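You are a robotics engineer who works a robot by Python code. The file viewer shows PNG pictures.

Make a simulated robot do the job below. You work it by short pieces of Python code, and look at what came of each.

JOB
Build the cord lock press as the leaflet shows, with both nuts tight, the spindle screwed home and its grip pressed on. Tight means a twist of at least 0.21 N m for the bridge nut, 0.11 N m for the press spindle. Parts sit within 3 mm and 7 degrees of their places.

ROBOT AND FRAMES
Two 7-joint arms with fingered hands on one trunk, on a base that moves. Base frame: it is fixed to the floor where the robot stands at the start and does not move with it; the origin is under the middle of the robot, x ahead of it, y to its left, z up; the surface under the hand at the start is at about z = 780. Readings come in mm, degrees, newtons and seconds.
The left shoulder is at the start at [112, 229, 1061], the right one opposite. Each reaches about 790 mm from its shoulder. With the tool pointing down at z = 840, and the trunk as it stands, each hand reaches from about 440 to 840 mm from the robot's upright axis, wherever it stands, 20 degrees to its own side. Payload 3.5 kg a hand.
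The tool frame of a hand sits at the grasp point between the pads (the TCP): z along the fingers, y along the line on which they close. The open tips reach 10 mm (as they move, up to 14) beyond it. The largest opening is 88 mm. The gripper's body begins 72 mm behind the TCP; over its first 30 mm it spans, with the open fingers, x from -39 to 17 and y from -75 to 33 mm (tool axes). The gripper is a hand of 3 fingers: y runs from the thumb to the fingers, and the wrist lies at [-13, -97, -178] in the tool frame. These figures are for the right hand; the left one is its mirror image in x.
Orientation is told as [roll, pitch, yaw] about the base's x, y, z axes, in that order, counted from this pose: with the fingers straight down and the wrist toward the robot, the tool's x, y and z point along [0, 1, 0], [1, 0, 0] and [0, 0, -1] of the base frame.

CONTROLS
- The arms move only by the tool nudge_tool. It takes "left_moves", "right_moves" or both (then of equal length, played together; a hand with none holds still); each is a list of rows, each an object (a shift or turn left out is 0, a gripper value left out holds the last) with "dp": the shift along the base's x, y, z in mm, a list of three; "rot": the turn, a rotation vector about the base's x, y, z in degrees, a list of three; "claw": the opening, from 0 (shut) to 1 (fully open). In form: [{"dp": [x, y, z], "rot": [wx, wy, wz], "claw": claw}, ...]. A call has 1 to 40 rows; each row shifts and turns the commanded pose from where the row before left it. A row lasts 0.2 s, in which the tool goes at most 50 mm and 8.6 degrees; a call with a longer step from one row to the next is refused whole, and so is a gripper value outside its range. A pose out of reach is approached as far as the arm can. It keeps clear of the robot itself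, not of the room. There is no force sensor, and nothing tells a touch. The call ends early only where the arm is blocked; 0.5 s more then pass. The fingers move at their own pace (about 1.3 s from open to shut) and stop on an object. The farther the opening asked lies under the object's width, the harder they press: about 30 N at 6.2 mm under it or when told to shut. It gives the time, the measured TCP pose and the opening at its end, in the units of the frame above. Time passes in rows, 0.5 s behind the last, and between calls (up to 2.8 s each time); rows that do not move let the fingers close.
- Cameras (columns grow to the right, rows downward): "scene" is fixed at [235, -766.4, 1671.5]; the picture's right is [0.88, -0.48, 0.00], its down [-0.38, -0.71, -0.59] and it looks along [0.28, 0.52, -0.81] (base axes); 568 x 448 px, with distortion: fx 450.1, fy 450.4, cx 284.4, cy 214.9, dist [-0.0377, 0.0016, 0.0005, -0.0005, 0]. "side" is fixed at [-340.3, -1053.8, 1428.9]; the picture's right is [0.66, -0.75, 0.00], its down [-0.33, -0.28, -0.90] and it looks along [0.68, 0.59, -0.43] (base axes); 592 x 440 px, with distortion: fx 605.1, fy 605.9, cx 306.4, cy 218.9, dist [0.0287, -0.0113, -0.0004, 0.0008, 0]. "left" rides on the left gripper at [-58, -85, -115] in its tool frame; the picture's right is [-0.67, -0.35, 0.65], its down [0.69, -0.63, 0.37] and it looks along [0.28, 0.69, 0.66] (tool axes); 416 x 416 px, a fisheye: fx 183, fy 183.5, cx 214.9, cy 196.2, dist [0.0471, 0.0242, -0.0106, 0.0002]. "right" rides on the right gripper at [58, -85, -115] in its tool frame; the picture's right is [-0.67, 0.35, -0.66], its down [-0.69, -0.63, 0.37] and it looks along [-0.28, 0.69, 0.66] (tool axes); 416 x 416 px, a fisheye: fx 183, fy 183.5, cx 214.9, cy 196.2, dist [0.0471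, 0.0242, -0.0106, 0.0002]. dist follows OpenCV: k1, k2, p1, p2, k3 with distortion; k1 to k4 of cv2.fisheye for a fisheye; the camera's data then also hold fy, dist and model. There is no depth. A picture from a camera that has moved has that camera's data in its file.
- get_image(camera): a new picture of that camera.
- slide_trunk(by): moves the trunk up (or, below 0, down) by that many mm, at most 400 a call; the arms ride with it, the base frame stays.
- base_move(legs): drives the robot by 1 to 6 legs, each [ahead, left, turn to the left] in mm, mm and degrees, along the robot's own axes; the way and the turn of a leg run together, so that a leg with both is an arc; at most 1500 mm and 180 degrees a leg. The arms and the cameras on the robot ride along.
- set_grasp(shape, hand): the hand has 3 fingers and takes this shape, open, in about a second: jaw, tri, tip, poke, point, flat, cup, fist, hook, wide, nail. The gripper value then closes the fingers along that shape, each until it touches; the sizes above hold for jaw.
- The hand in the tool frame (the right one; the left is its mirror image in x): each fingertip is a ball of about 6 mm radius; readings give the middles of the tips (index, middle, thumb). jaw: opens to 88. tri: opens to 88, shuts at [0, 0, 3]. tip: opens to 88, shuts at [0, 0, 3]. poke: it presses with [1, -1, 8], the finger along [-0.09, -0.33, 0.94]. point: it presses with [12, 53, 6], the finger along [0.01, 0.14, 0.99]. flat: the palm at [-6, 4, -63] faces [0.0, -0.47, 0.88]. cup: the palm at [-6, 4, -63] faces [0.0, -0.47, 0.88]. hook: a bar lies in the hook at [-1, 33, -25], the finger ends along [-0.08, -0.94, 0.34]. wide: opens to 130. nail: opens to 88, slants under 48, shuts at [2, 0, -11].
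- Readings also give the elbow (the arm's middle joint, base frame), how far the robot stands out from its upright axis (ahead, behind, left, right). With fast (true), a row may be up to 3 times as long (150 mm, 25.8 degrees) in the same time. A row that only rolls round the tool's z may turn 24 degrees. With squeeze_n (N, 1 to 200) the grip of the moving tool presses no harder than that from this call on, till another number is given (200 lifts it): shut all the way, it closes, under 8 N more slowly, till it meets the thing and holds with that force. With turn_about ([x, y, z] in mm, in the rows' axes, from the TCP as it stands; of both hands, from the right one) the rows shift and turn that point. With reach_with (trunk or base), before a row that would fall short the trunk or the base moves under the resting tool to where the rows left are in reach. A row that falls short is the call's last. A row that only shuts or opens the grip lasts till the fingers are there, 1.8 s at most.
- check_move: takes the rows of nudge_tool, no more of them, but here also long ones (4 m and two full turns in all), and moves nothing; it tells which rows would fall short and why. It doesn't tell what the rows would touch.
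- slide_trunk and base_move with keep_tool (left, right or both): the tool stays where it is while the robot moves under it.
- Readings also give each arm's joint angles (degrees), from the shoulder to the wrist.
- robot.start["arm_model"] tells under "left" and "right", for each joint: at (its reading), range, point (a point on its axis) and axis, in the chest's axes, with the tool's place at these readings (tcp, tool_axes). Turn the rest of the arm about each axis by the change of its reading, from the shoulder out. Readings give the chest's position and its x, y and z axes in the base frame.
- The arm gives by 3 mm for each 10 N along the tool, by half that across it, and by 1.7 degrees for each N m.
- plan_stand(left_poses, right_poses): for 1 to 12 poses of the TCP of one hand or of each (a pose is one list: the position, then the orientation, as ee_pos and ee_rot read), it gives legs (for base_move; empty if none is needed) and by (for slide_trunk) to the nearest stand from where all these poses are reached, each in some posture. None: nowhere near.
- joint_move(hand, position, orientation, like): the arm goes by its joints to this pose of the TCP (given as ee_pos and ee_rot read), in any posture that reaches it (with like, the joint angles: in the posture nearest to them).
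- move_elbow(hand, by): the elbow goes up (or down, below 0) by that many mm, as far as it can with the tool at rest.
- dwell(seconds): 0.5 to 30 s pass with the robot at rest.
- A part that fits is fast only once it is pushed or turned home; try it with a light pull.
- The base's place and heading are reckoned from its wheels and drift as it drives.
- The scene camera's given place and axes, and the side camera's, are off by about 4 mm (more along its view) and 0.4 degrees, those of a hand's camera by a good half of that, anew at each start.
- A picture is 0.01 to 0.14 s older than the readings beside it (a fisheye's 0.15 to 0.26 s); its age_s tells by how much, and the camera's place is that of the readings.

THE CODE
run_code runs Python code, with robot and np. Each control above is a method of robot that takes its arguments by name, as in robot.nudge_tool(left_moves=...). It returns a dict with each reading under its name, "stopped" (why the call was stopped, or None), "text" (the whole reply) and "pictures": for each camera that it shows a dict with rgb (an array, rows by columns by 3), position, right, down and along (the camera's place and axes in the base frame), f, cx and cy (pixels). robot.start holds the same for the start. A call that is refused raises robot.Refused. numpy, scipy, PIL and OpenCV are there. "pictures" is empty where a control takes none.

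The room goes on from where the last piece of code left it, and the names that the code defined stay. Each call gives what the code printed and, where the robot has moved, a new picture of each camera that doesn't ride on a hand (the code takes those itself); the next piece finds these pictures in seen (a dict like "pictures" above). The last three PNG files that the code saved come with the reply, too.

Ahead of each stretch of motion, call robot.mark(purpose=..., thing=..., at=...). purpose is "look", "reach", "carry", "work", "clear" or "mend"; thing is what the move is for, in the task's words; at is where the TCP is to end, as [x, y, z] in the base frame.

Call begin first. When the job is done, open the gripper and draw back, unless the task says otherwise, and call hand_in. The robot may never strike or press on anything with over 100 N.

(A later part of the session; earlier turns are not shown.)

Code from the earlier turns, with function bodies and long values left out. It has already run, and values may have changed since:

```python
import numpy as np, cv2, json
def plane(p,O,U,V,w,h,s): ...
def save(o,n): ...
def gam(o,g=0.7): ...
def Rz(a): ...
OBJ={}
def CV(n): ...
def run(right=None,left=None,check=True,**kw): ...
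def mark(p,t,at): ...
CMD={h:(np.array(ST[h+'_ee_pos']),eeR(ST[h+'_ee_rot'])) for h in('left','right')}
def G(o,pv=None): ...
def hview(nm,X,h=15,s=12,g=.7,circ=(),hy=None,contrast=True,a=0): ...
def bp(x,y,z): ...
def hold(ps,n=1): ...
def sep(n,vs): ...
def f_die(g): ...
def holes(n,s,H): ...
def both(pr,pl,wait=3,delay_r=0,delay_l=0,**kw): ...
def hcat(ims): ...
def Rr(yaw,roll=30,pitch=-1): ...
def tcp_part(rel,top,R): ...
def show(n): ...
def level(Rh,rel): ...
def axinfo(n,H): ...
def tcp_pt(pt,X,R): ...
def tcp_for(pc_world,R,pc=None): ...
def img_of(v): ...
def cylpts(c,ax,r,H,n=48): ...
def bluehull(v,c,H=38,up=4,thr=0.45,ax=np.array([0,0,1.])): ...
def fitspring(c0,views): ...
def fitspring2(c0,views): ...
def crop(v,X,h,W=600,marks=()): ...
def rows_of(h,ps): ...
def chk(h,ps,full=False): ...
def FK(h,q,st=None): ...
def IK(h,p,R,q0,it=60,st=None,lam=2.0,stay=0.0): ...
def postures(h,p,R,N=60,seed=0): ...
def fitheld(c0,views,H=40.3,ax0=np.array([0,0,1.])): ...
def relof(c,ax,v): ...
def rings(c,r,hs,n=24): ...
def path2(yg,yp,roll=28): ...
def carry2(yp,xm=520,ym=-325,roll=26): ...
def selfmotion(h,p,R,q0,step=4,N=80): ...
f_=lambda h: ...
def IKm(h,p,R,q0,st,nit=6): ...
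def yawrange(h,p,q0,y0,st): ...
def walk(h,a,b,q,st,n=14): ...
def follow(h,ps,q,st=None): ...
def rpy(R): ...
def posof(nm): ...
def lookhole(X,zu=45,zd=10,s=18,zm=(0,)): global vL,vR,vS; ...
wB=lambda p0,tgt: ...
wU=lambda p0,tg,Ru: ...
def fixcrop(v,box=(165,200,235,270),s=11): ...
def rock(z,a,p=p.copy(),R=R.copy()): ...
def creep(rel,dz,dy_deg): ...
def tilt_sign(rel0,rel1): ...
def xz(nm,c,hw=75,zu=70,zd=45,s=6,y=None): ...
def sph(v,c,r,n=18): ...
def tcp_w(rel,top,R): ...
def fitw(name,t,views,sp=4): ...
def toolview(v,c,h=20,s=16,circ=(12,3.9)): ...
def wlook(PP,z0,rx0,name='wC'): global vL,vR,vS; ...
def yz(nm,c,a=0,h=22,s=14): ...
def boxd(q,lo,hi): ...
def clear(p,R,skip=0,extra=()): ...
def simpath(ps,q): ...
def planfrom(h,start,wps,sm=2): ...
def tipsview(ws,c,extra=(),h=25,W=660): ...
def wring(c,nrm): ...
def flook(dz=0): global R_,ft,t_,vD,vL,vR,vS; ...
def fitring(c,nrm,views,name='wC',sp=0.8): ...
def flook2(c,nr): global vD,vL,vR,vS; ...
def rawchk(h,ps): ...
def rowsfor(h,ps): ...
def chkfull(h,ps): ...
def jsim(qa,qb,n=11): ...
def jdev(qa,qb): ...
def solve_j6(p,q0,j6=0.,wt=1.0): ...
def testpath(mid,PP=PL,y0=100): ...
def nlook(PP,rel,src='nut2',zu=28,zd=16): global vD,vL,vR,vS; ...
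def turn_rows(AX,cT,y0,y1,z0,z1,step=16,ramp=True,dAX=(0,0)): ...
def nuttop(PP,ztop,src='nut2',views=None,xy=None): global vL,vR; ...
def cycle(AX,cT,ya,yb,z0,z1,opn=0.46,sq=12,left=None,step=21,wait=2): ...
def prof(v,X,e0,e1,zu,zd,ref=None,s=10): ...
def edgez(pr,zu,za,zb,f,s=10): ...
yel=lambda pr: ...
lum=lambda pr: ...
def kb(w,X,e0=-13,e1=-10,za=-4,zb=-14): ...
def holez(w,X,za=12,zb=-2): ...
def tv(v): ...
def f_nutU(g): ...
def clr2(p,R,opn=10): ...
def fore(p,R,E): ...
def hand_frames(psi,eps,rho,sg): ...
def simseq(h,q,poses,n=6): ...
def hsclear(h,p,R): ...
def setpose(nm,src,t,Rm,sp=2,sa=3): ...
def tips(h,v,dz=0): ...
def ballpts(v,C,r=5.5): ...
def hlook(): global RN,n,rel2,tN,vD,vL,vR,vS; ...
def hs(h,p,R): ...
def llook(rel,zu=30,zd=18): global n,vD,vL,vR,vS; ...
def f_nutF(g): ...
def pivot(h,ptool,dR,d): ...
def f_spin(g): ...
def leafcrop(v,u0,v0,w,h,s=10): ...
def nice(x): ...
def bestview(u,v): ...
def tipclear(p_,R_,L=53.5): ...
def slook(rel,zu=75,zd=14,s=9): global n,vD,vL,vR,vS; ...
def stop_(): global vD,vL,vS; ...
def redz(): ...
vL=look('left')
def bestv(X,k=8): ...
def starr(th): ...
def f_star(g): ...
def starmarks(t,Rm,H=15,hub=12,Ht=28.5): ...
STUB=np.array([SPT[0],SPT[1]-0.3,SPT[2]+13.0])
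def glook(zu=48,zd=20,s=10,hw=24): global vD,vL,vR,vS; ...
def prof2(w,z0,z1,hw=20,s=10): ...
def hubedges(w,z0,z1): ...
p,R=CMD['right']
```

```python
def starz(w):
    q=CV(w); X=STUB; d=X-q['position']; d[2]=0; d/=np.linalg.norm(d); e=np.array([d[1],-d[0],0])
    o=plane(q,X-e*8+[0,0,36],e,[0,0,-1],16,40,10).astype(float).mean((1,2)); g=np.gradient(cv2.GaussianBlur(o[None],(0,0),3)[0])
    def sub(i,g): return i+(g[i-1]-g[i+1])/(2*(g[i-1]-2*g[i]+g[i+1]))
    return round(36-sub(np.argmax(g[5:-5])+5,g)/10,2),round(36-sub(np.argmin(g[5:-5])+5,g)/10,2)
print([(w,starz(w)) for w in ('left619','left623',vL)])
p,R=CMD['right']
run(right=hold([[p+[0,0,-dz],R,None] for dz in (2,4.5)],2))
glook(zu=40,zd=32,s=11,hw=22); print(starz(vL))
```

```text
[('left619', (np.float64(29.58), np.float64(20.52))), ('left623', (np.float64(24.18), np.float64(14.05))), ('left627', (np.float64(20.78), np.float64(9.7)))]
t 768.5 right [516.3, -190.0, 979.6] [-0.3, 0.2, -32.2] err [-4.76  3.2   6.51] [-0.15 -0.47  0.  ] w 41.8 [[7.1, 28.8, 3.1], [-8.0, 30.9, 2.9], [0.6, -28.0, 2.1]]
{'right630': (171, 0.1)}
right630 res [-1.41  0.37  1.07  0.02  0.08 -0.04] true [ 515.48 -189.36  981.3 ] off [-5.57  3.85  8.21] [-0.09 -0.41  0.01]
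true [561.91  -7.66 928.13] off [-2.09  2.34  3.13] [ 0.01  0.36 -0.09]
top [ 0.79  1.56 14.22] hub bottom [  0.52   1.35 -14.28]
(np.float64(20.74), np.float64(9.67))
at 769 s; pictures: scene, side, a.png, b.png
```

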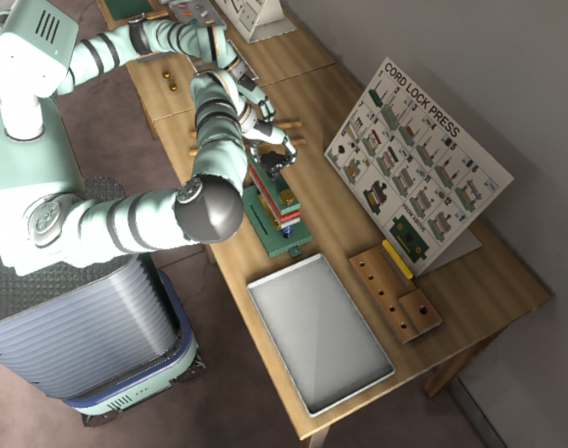

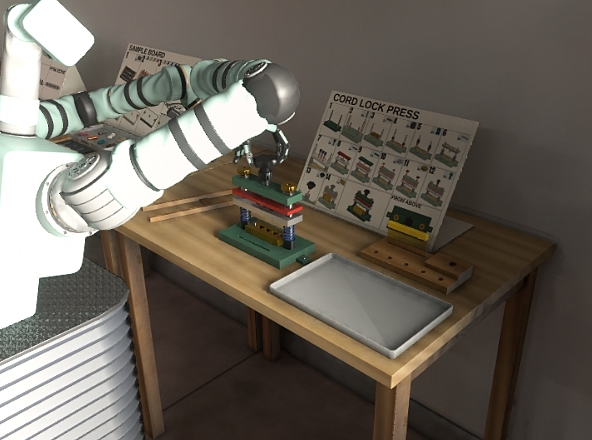

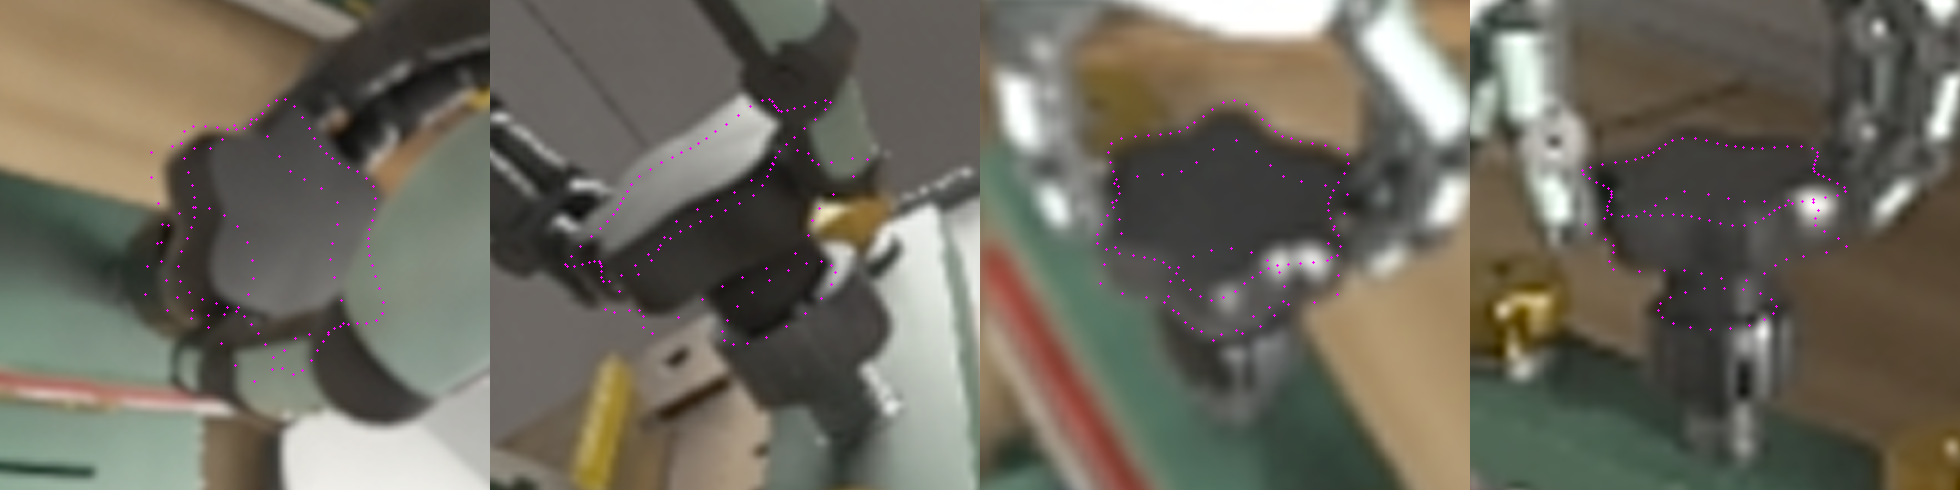

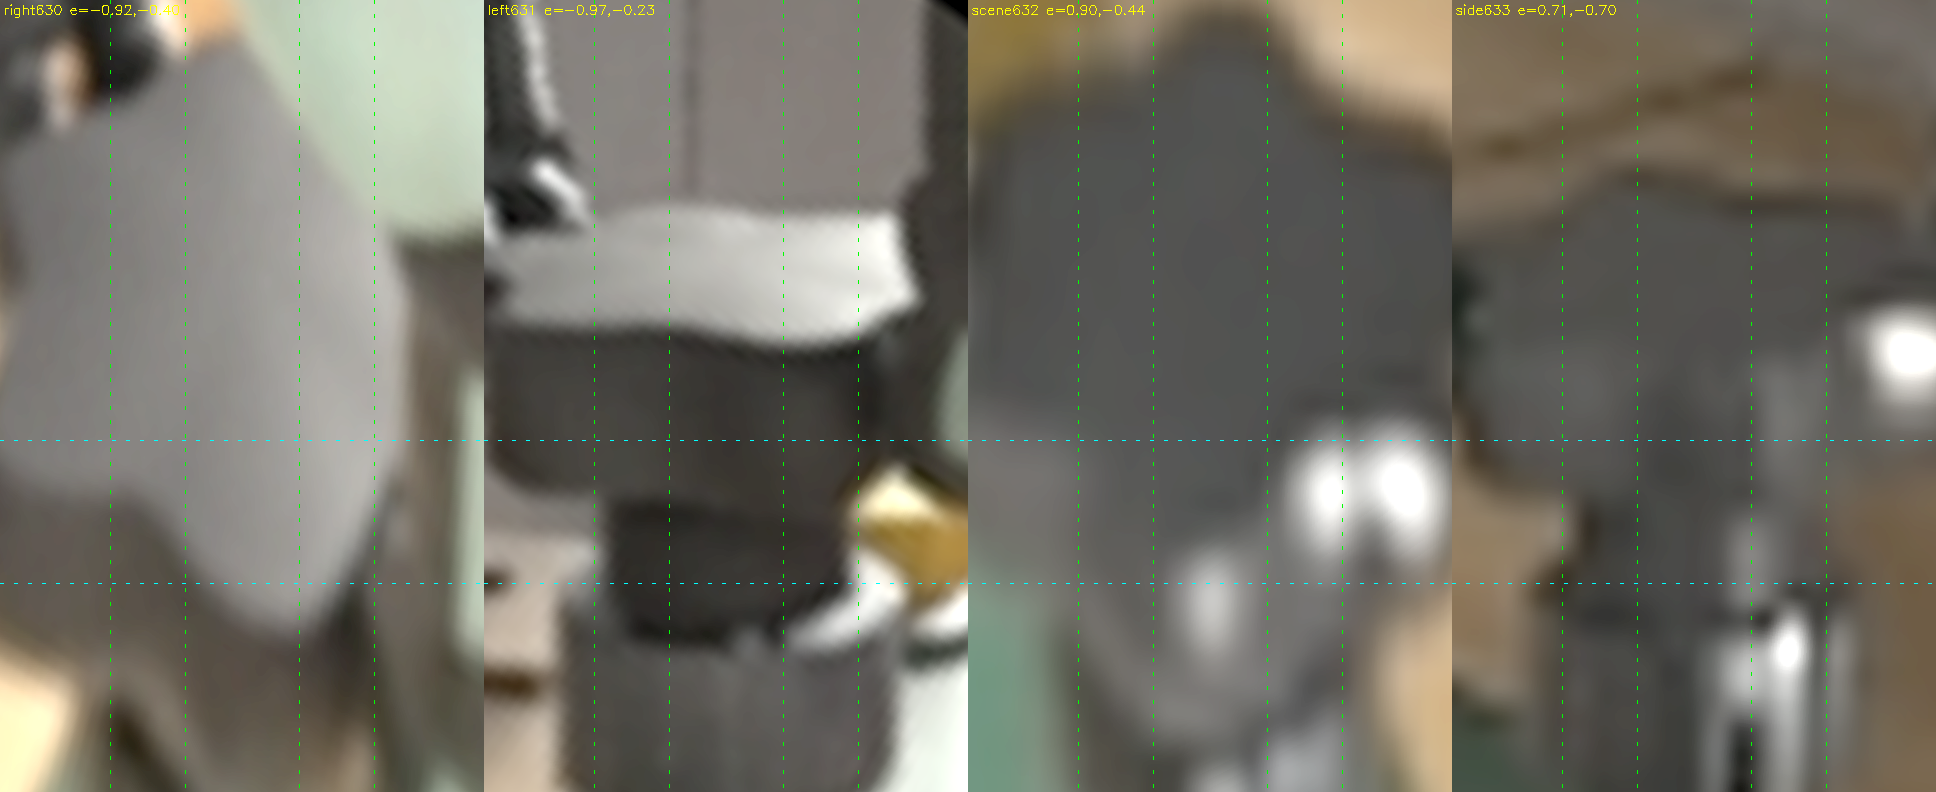

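```python
p,R=CMD['right']
run(right=hold([[p+[0,0,dz],R,None] for dz in (4,8,10.5,12.3)],2))
glook(zu=40,zd=32,s=11,hw=22); print(starz(vL))
```

```text
t 769.8 right [515.8, -190.3, 983.8] [-0.6, 0.7, -32.1] err [-5.26  2.9  -1.59] [-0.13  0.11  0.1 ] w 41.1 [[7.4, 28.9, 3.6], [-8.0, 30.9, 2.9], [0.1, -29.9, 2.9]]
{'right634': (174, 0.11)}
right634 res [-0.18  0.6   0.19  0.06  0.06  0.01] true [ 515.79 -189.95  983.51] off [-5.27  3.25 -1.88] [-0.03  0.12  0.1 ]
true [563.16  -8.39 928.37] off [-0.84  1.61  3.37] [ 0.06  0.4  -0.07]
top [ 1.16  0.96 16.41] hub bottom [  0.63   0.78 -12.08]
(np.float64(20.9), np.float64(9.89))
at 770 s; pictures: scene, side, a.png, b.png
```

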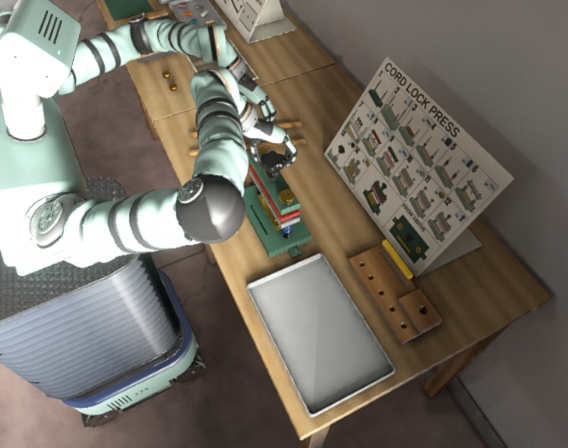

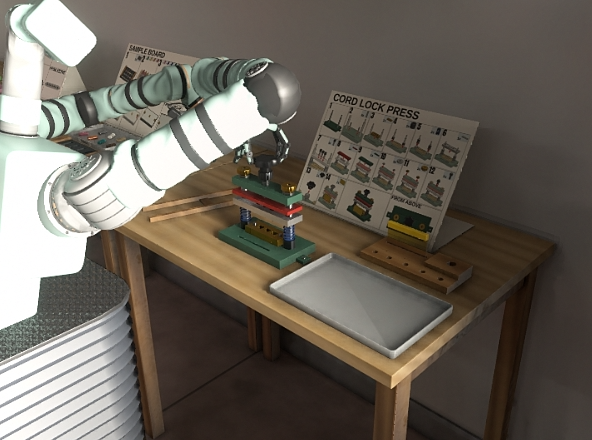

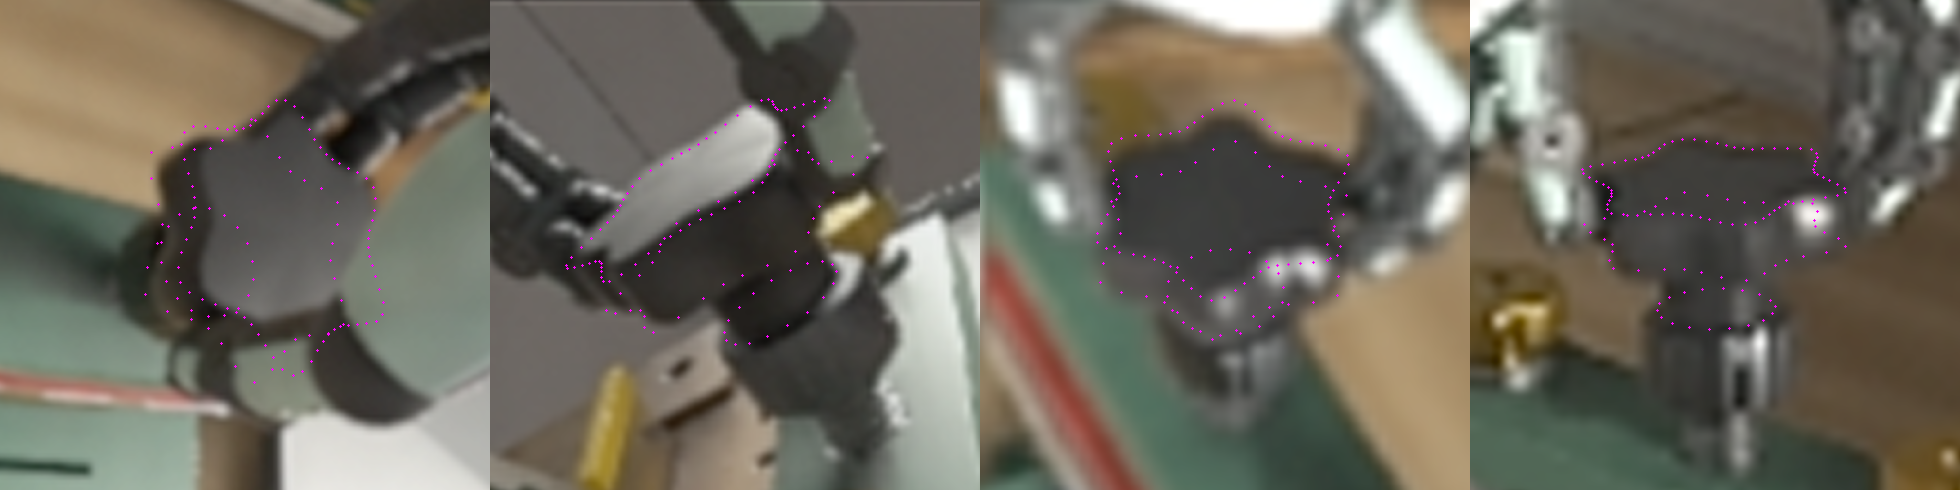

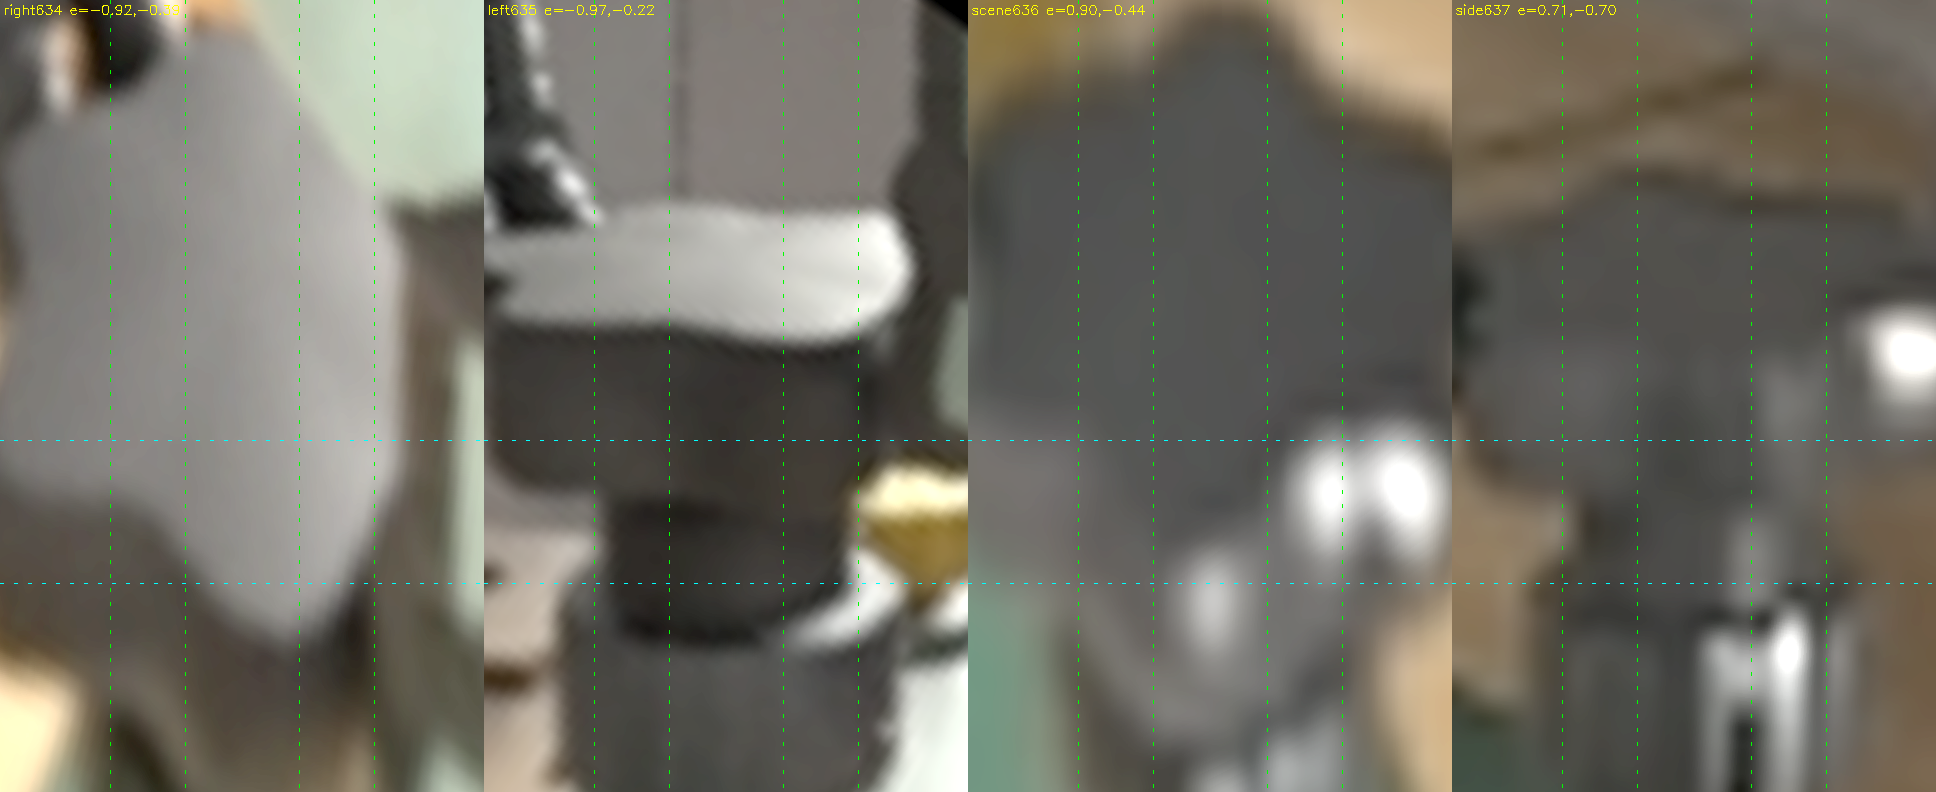

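```python
p,R=CMD['right']
run(right=hold([[p+[0,0,1.4],R,None]],2))
glook(zu=40,zd=32,s=11,hw=22); print(starz(vL))
print(G('guard'),OBJ['guard'][1],G(OBJ['guard'][1])); print(G(OBJ['base'][1]))
```

```text
t 771.3 right [516.4, -189.9, 985.9] [-0.5, 0.6, -32.1] err [-4.66  3.3  -0.89] [-0.1  -0.03  0.1 ] w 40.9 [[7.4, 28.9, 3.6], [-8.0, 30.9, 2.9], [0.4, -28.0, 3.1]]
{'right638': (172, 0.13)}
right638 res [-0.45 -0.01  0.8   0.06  0.1   0.01] true [ 516.13 -190.07  986.97] off [-4.93  3.13  0.18] [-0.    0.1   0.16]
true [562.92  -8.26 928.08] off [-1.08  1.74  3.08] [ 0.04  0.41 -0.09]
top [ 1.5   0.84 19.87] hub bottom [ 0.97  0.67 -8.62]
(np.float64(24.67), np.float64(13.98))
{'x': np.float64(675.2123676824643), 'y': np.float64(-455.11725423870917), 'z': np.float64(851.6578218441418), 'a': np.float64(-2.224277422543591)} S_gd {'W': np.float64(10.478400629402561), 'L': np.float64(99.74737715540024), 'H': np.float64(12.043769853932373)}
{'sp': np.float64(139.0218230232789), 'w0': np.float64(59.99448604824236), 'w1': np.float64(49.81580594034345), 'L': np.float64(199.26131238062132), 'H': np.float64(20.005075389543933), 'r': np.float64(7.956669305062158), 'hs': np.float64(107.99999957299825), 'rs': np.float64(3.272714704622104), 'ht': np.float64(142.13429431016706), 'dp': np.float64(83.57302755480954), 'rh': np.float64(4.562057572716662)}
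at 771 s; pictures: scene, side, a.png, b.png
```

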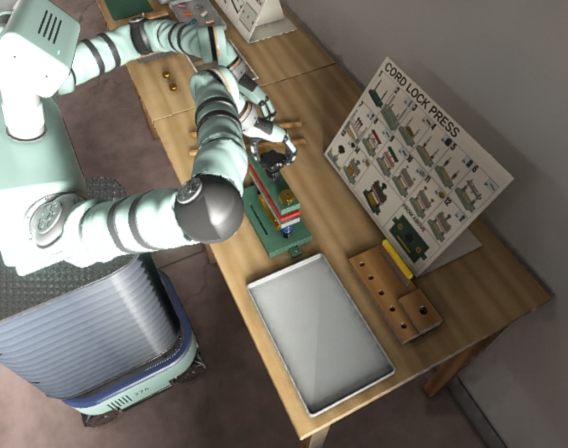

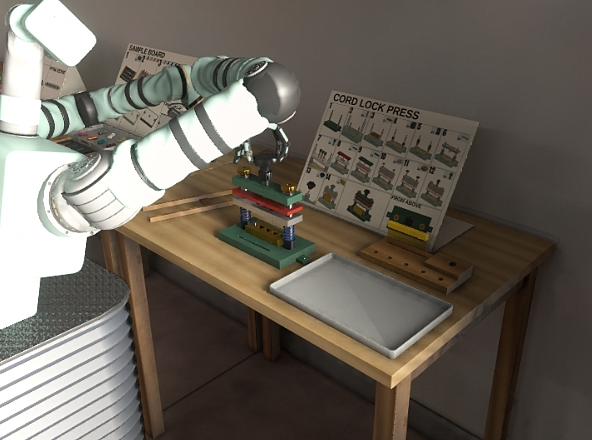

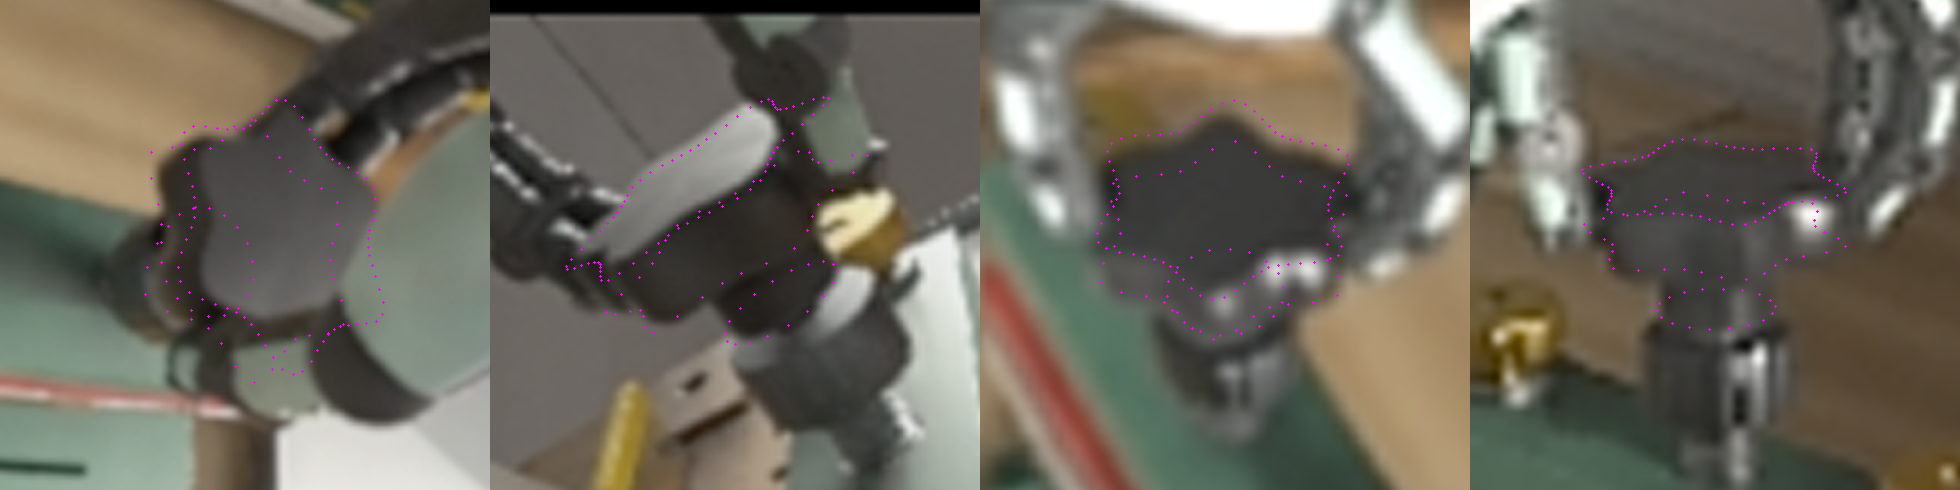

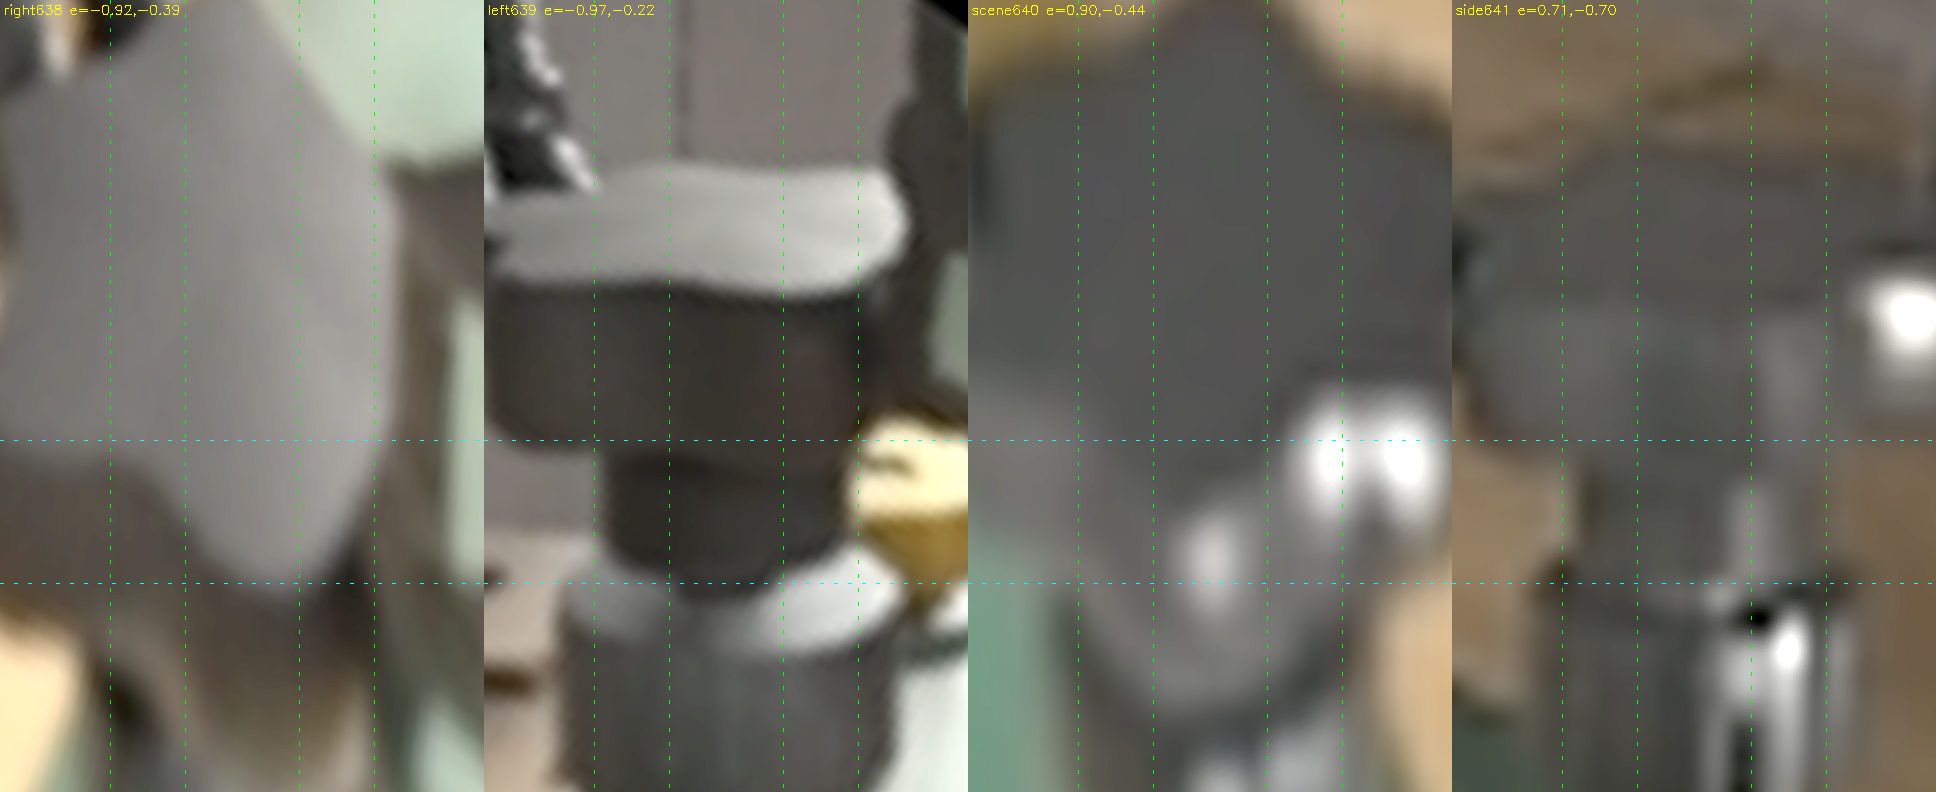

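```python
mark('mend','spindle grip',list(CMD['right'][0]-[0,0,4]))
p,R=CMD['right']
run(right=hold([[p+[0,0,-dz],R,None] for dz in (1.5,4,7,10,13,15.5)],2))
glook(zu=40,zd=32,s=11,hw=22); print(starz(vL))
```

```text
t 772.9 right [516.4, -191.4, 981.9] [-0.4, 0.3, -32.1] err [-4.66  1.8  10.61] [-0.18 -0.33  0.1 ] w 41.5 [[7.1, 26.9, 2.9], [-8.0, 30.9, 2.9], [0.6, -29.1, 2.3]]
{'right642': (175, 0.12)}
right642 res [-0.86  0.82  0.37  0.09 -0.06  0.04] true [ 515.78 -190.16  980.85] off [-5.27  3.04  9.55] [-0.05 -0.48  0.18]
true [561.51  -7.17 928.48] off [-2.49  2.83  3.48] [-0.01  0.36 -0.11]
top [ 1.09  0.75 13.76] hub bottom [  0.85   0.57 -14.74]
(np.float64(20.86), np.float64(9.76))
at 773 s; pictures: scene, side, a.png, b.png
```

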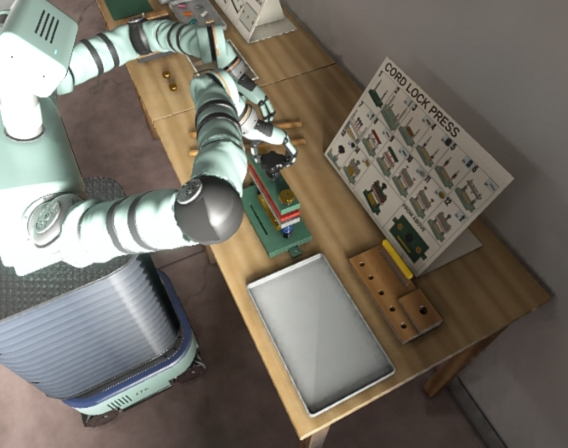

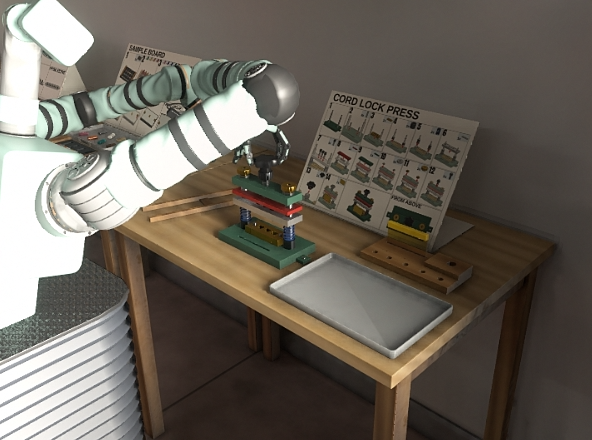

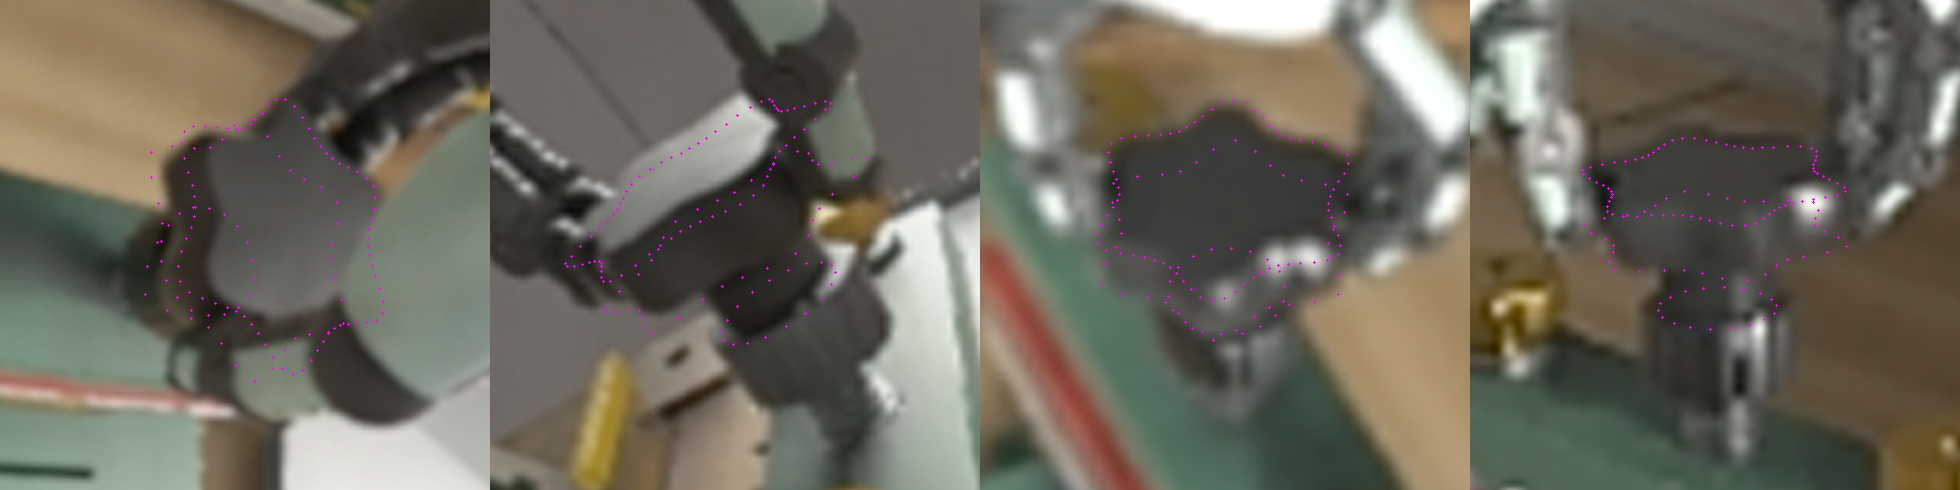

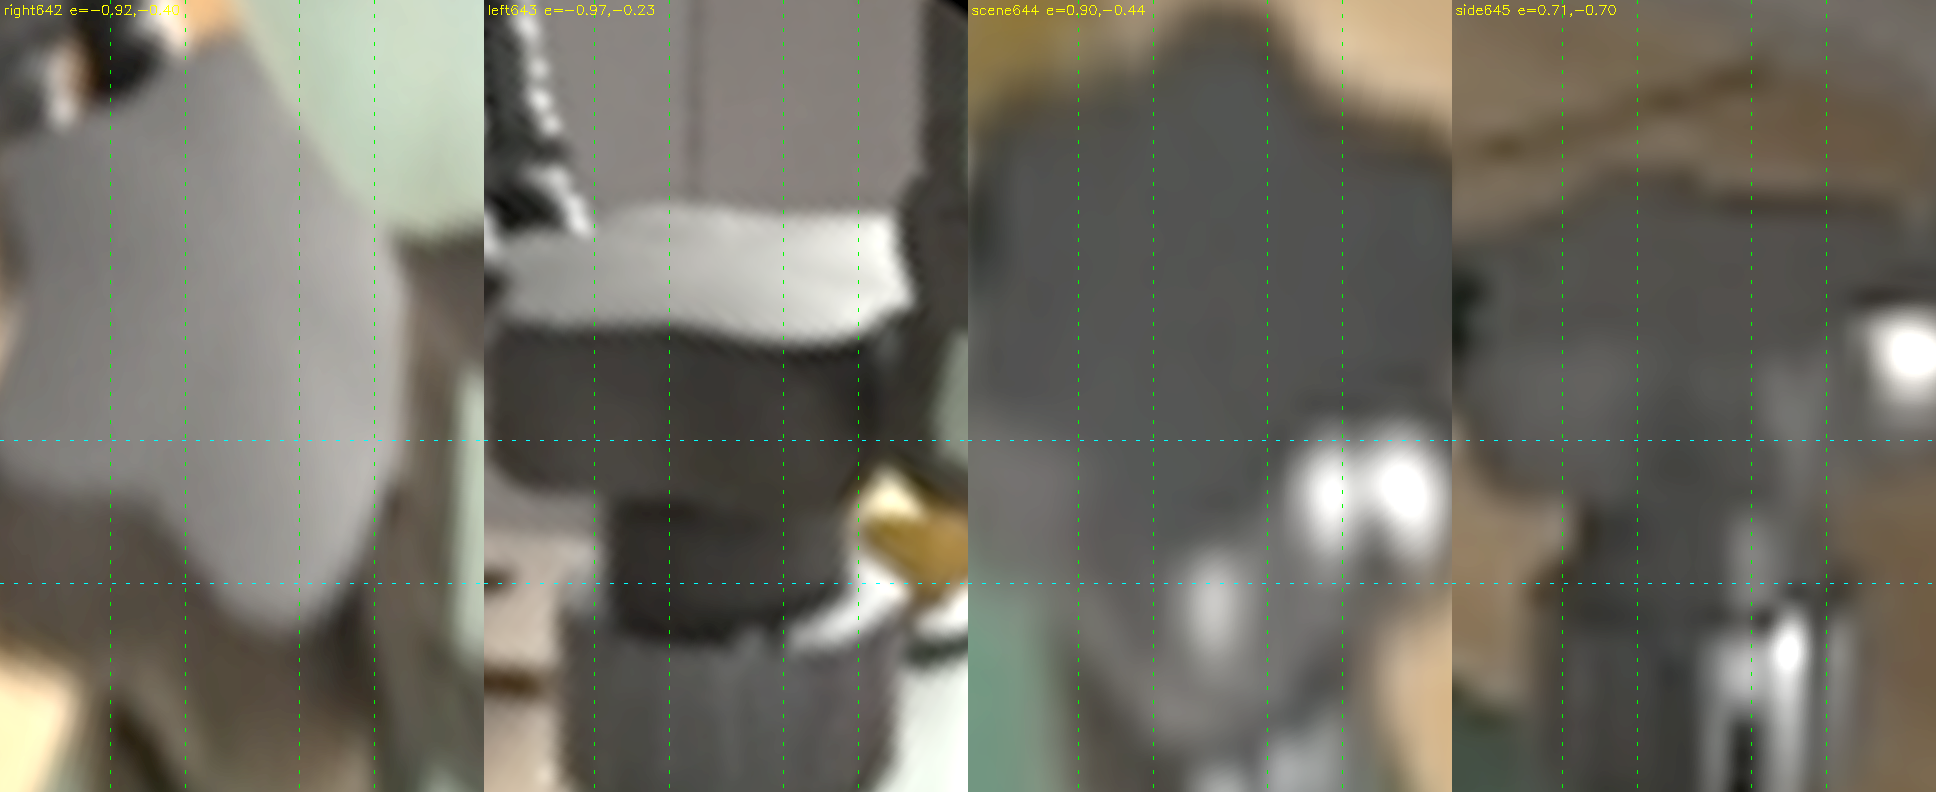

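```python
SL=bp(-41.5,0,0); bv=bestv(SL,60); print(bv)
GD=posof('guard'); print(bestv(GD-[0,0,35],40))
print({k:round(v,2) for k,v in G('greyP').items()},G(OBJ['greyP'][1]))
```

```text
[(127, 'right82', 57), (131, 'right78', 58), (146, 'left119', 48), (151, 'left116', 50), (155, 'right28', 57), (155, 'right74', 64), (160, 'left113', 55), (163, 'left107', 58), (163, 'right150', 61), (164, 'left104', 63), (164, 'right24', 57), (166, 'left110', 55), (168, 'right35', 58), (169, 'right20', 58), (177, 'right158', 54), (178, 'right90', 50), (183, 'right31', 62), (185, 'right86', 52), (188, 'left292', 70), (188, 'right39', 62), (190, 'right16', 62), (194, 'left122', 64), (194, 'left128', 64), (196, 'left209', 69), (198, 'left205', 70), (203, 'right173', 64), (203, 'right185', 65), (208, 'right252', 72), (213, 'right382', 38), (214, 'right266', 69), (214, 'right379', 38), (219, 'left283', 79), (219, 'left286', 79), (219, 'left289', 79), (219, 'right240', 65), (222, 'right375', 42), (223, 'left295', 80), (231, 'right249', 74), (231, 'right385', 43), (234, 'right263', 71), (235, 'left201', 73), (239, 'right237', 67), (239, 'right246', 74), (241, 'right225', 67), (241, 'right231', 67), (242, 'left280', 70), (242, 'left321', 73), (242, 'right146', 71), (242, 'right234', 67), (242, 'right260', 71), (243, 'right228', 67), (245, 'left197', 74), (245, 'right359', 77), (247, 'right222', 68), (251, 'left301', 69), (253, 'right218', 68), (255, 'left317', 73), (255, 'left524', 80), (257, 'right356', 77), (258, 'left520', 80)]
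[(143, 'right257', 58), (143, 'right258', 57), (144, 'right259', 57), (158, 'right550', 64), (162, 'right255', 62), (162, 'right256', 62), (191, 'right547', 68), (199, 'right62', 29), (199, 'right65', 29), (200, 'right52', 28), (200, 'right57', 30), (200, 'right58', 30), (200, 'right61', 29), (200, 'right68', 29), (201, 'right45', 28), (201, 'right46', 28), (202, 'right51', 28), (202, 'right553', 69), (204, 'right71', 31), (206, 'right10', 39), (206, 'right8', 39), (212, 'right216', 35), (213, 'right217', 34), (219, 'right43', 36), (225, 'right213', 38), (226, 'right215', 39), (228, 'right53', 40), (229, 'right47', 40), (233, 'right244', 31), (233, 'right245', 31), (240, 'right475', 26), (240, 'right5', 47), (242, 'right243', 35), (244, 'right482', 23), (245, 'right12', 49), (251, 'right471', 33), (258, 'right478', 24), (259, 'right133', 27), (260, 'right129', 27), (260, 'right485', 29)]
{'x': np.float64(515.7), 'y': np.float64(-192.92), 'z': np.float64(878.78), 'a': np.float64(-2.58), 'rx': np.float64(-0.04), 'ry': np.float64(0.52)} {'W': np.float64(44.49531540886318), 'L': np.float64(175.74246710773568), 'H': np.float64(14.150035375255433), 'sp': np.float64(139.68140002404724), 'r': np.float64(8.163022474926494), 'rc': np.float64(4.652982161391142), 'pp': np.float64(22.336459217221734)}
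at 773 s; pictures: none, as the robot has not moved
```

```python
ims=[hview(w,SL,12,16,hy=60,a=-2.23,circ=[(0,50,0.3),(0,-50,0.3),(0,0,0.3)]) for w in ('right82','left119','left283','right252')]
save(np.vstack(ims),'a.png')
def front(w,X,a,hy,zu,zd,s):
    q=CV(w); Ra=Rz(a); o=plane(q,X+Ra@[0,hy,zu],Ra@[0,-1,0],[0,0,-1],2*hy,zu+zd,s); o=gam(np.clip(o.astype(float)*255/np.percentile(o,99.5),0,255),.7).copy()
    for z in range(0,-zd,-10):
        for x in range(0,o.shape[1],16): cv2.line(o,(x,int((zu-z)*s)),(x+2,int((zu-z)*s)),(0,255,255),1)
    for y in (-50,50):
        for x in range(0,o.shape[0],16): cv2.line(o,(int((hy-y)*s),x),(int((hy-y)*s),x+2),(0,255,0),1)
    cv2.putText(o,w,(3,14),0,.45,(255,255,0),1); return o
save(hcat([front(w,GD+[-1.5,0,0],-2.2,62,12,70,7.5) for w in ('right62','right8')]),'b.png')
save(hcat([crop(w,GD-[0,0,30],65,900) for w in ('right257','right550')]),'c.png')
```

```text
at 773 s; pictures: a.png, b.png, c.png
```

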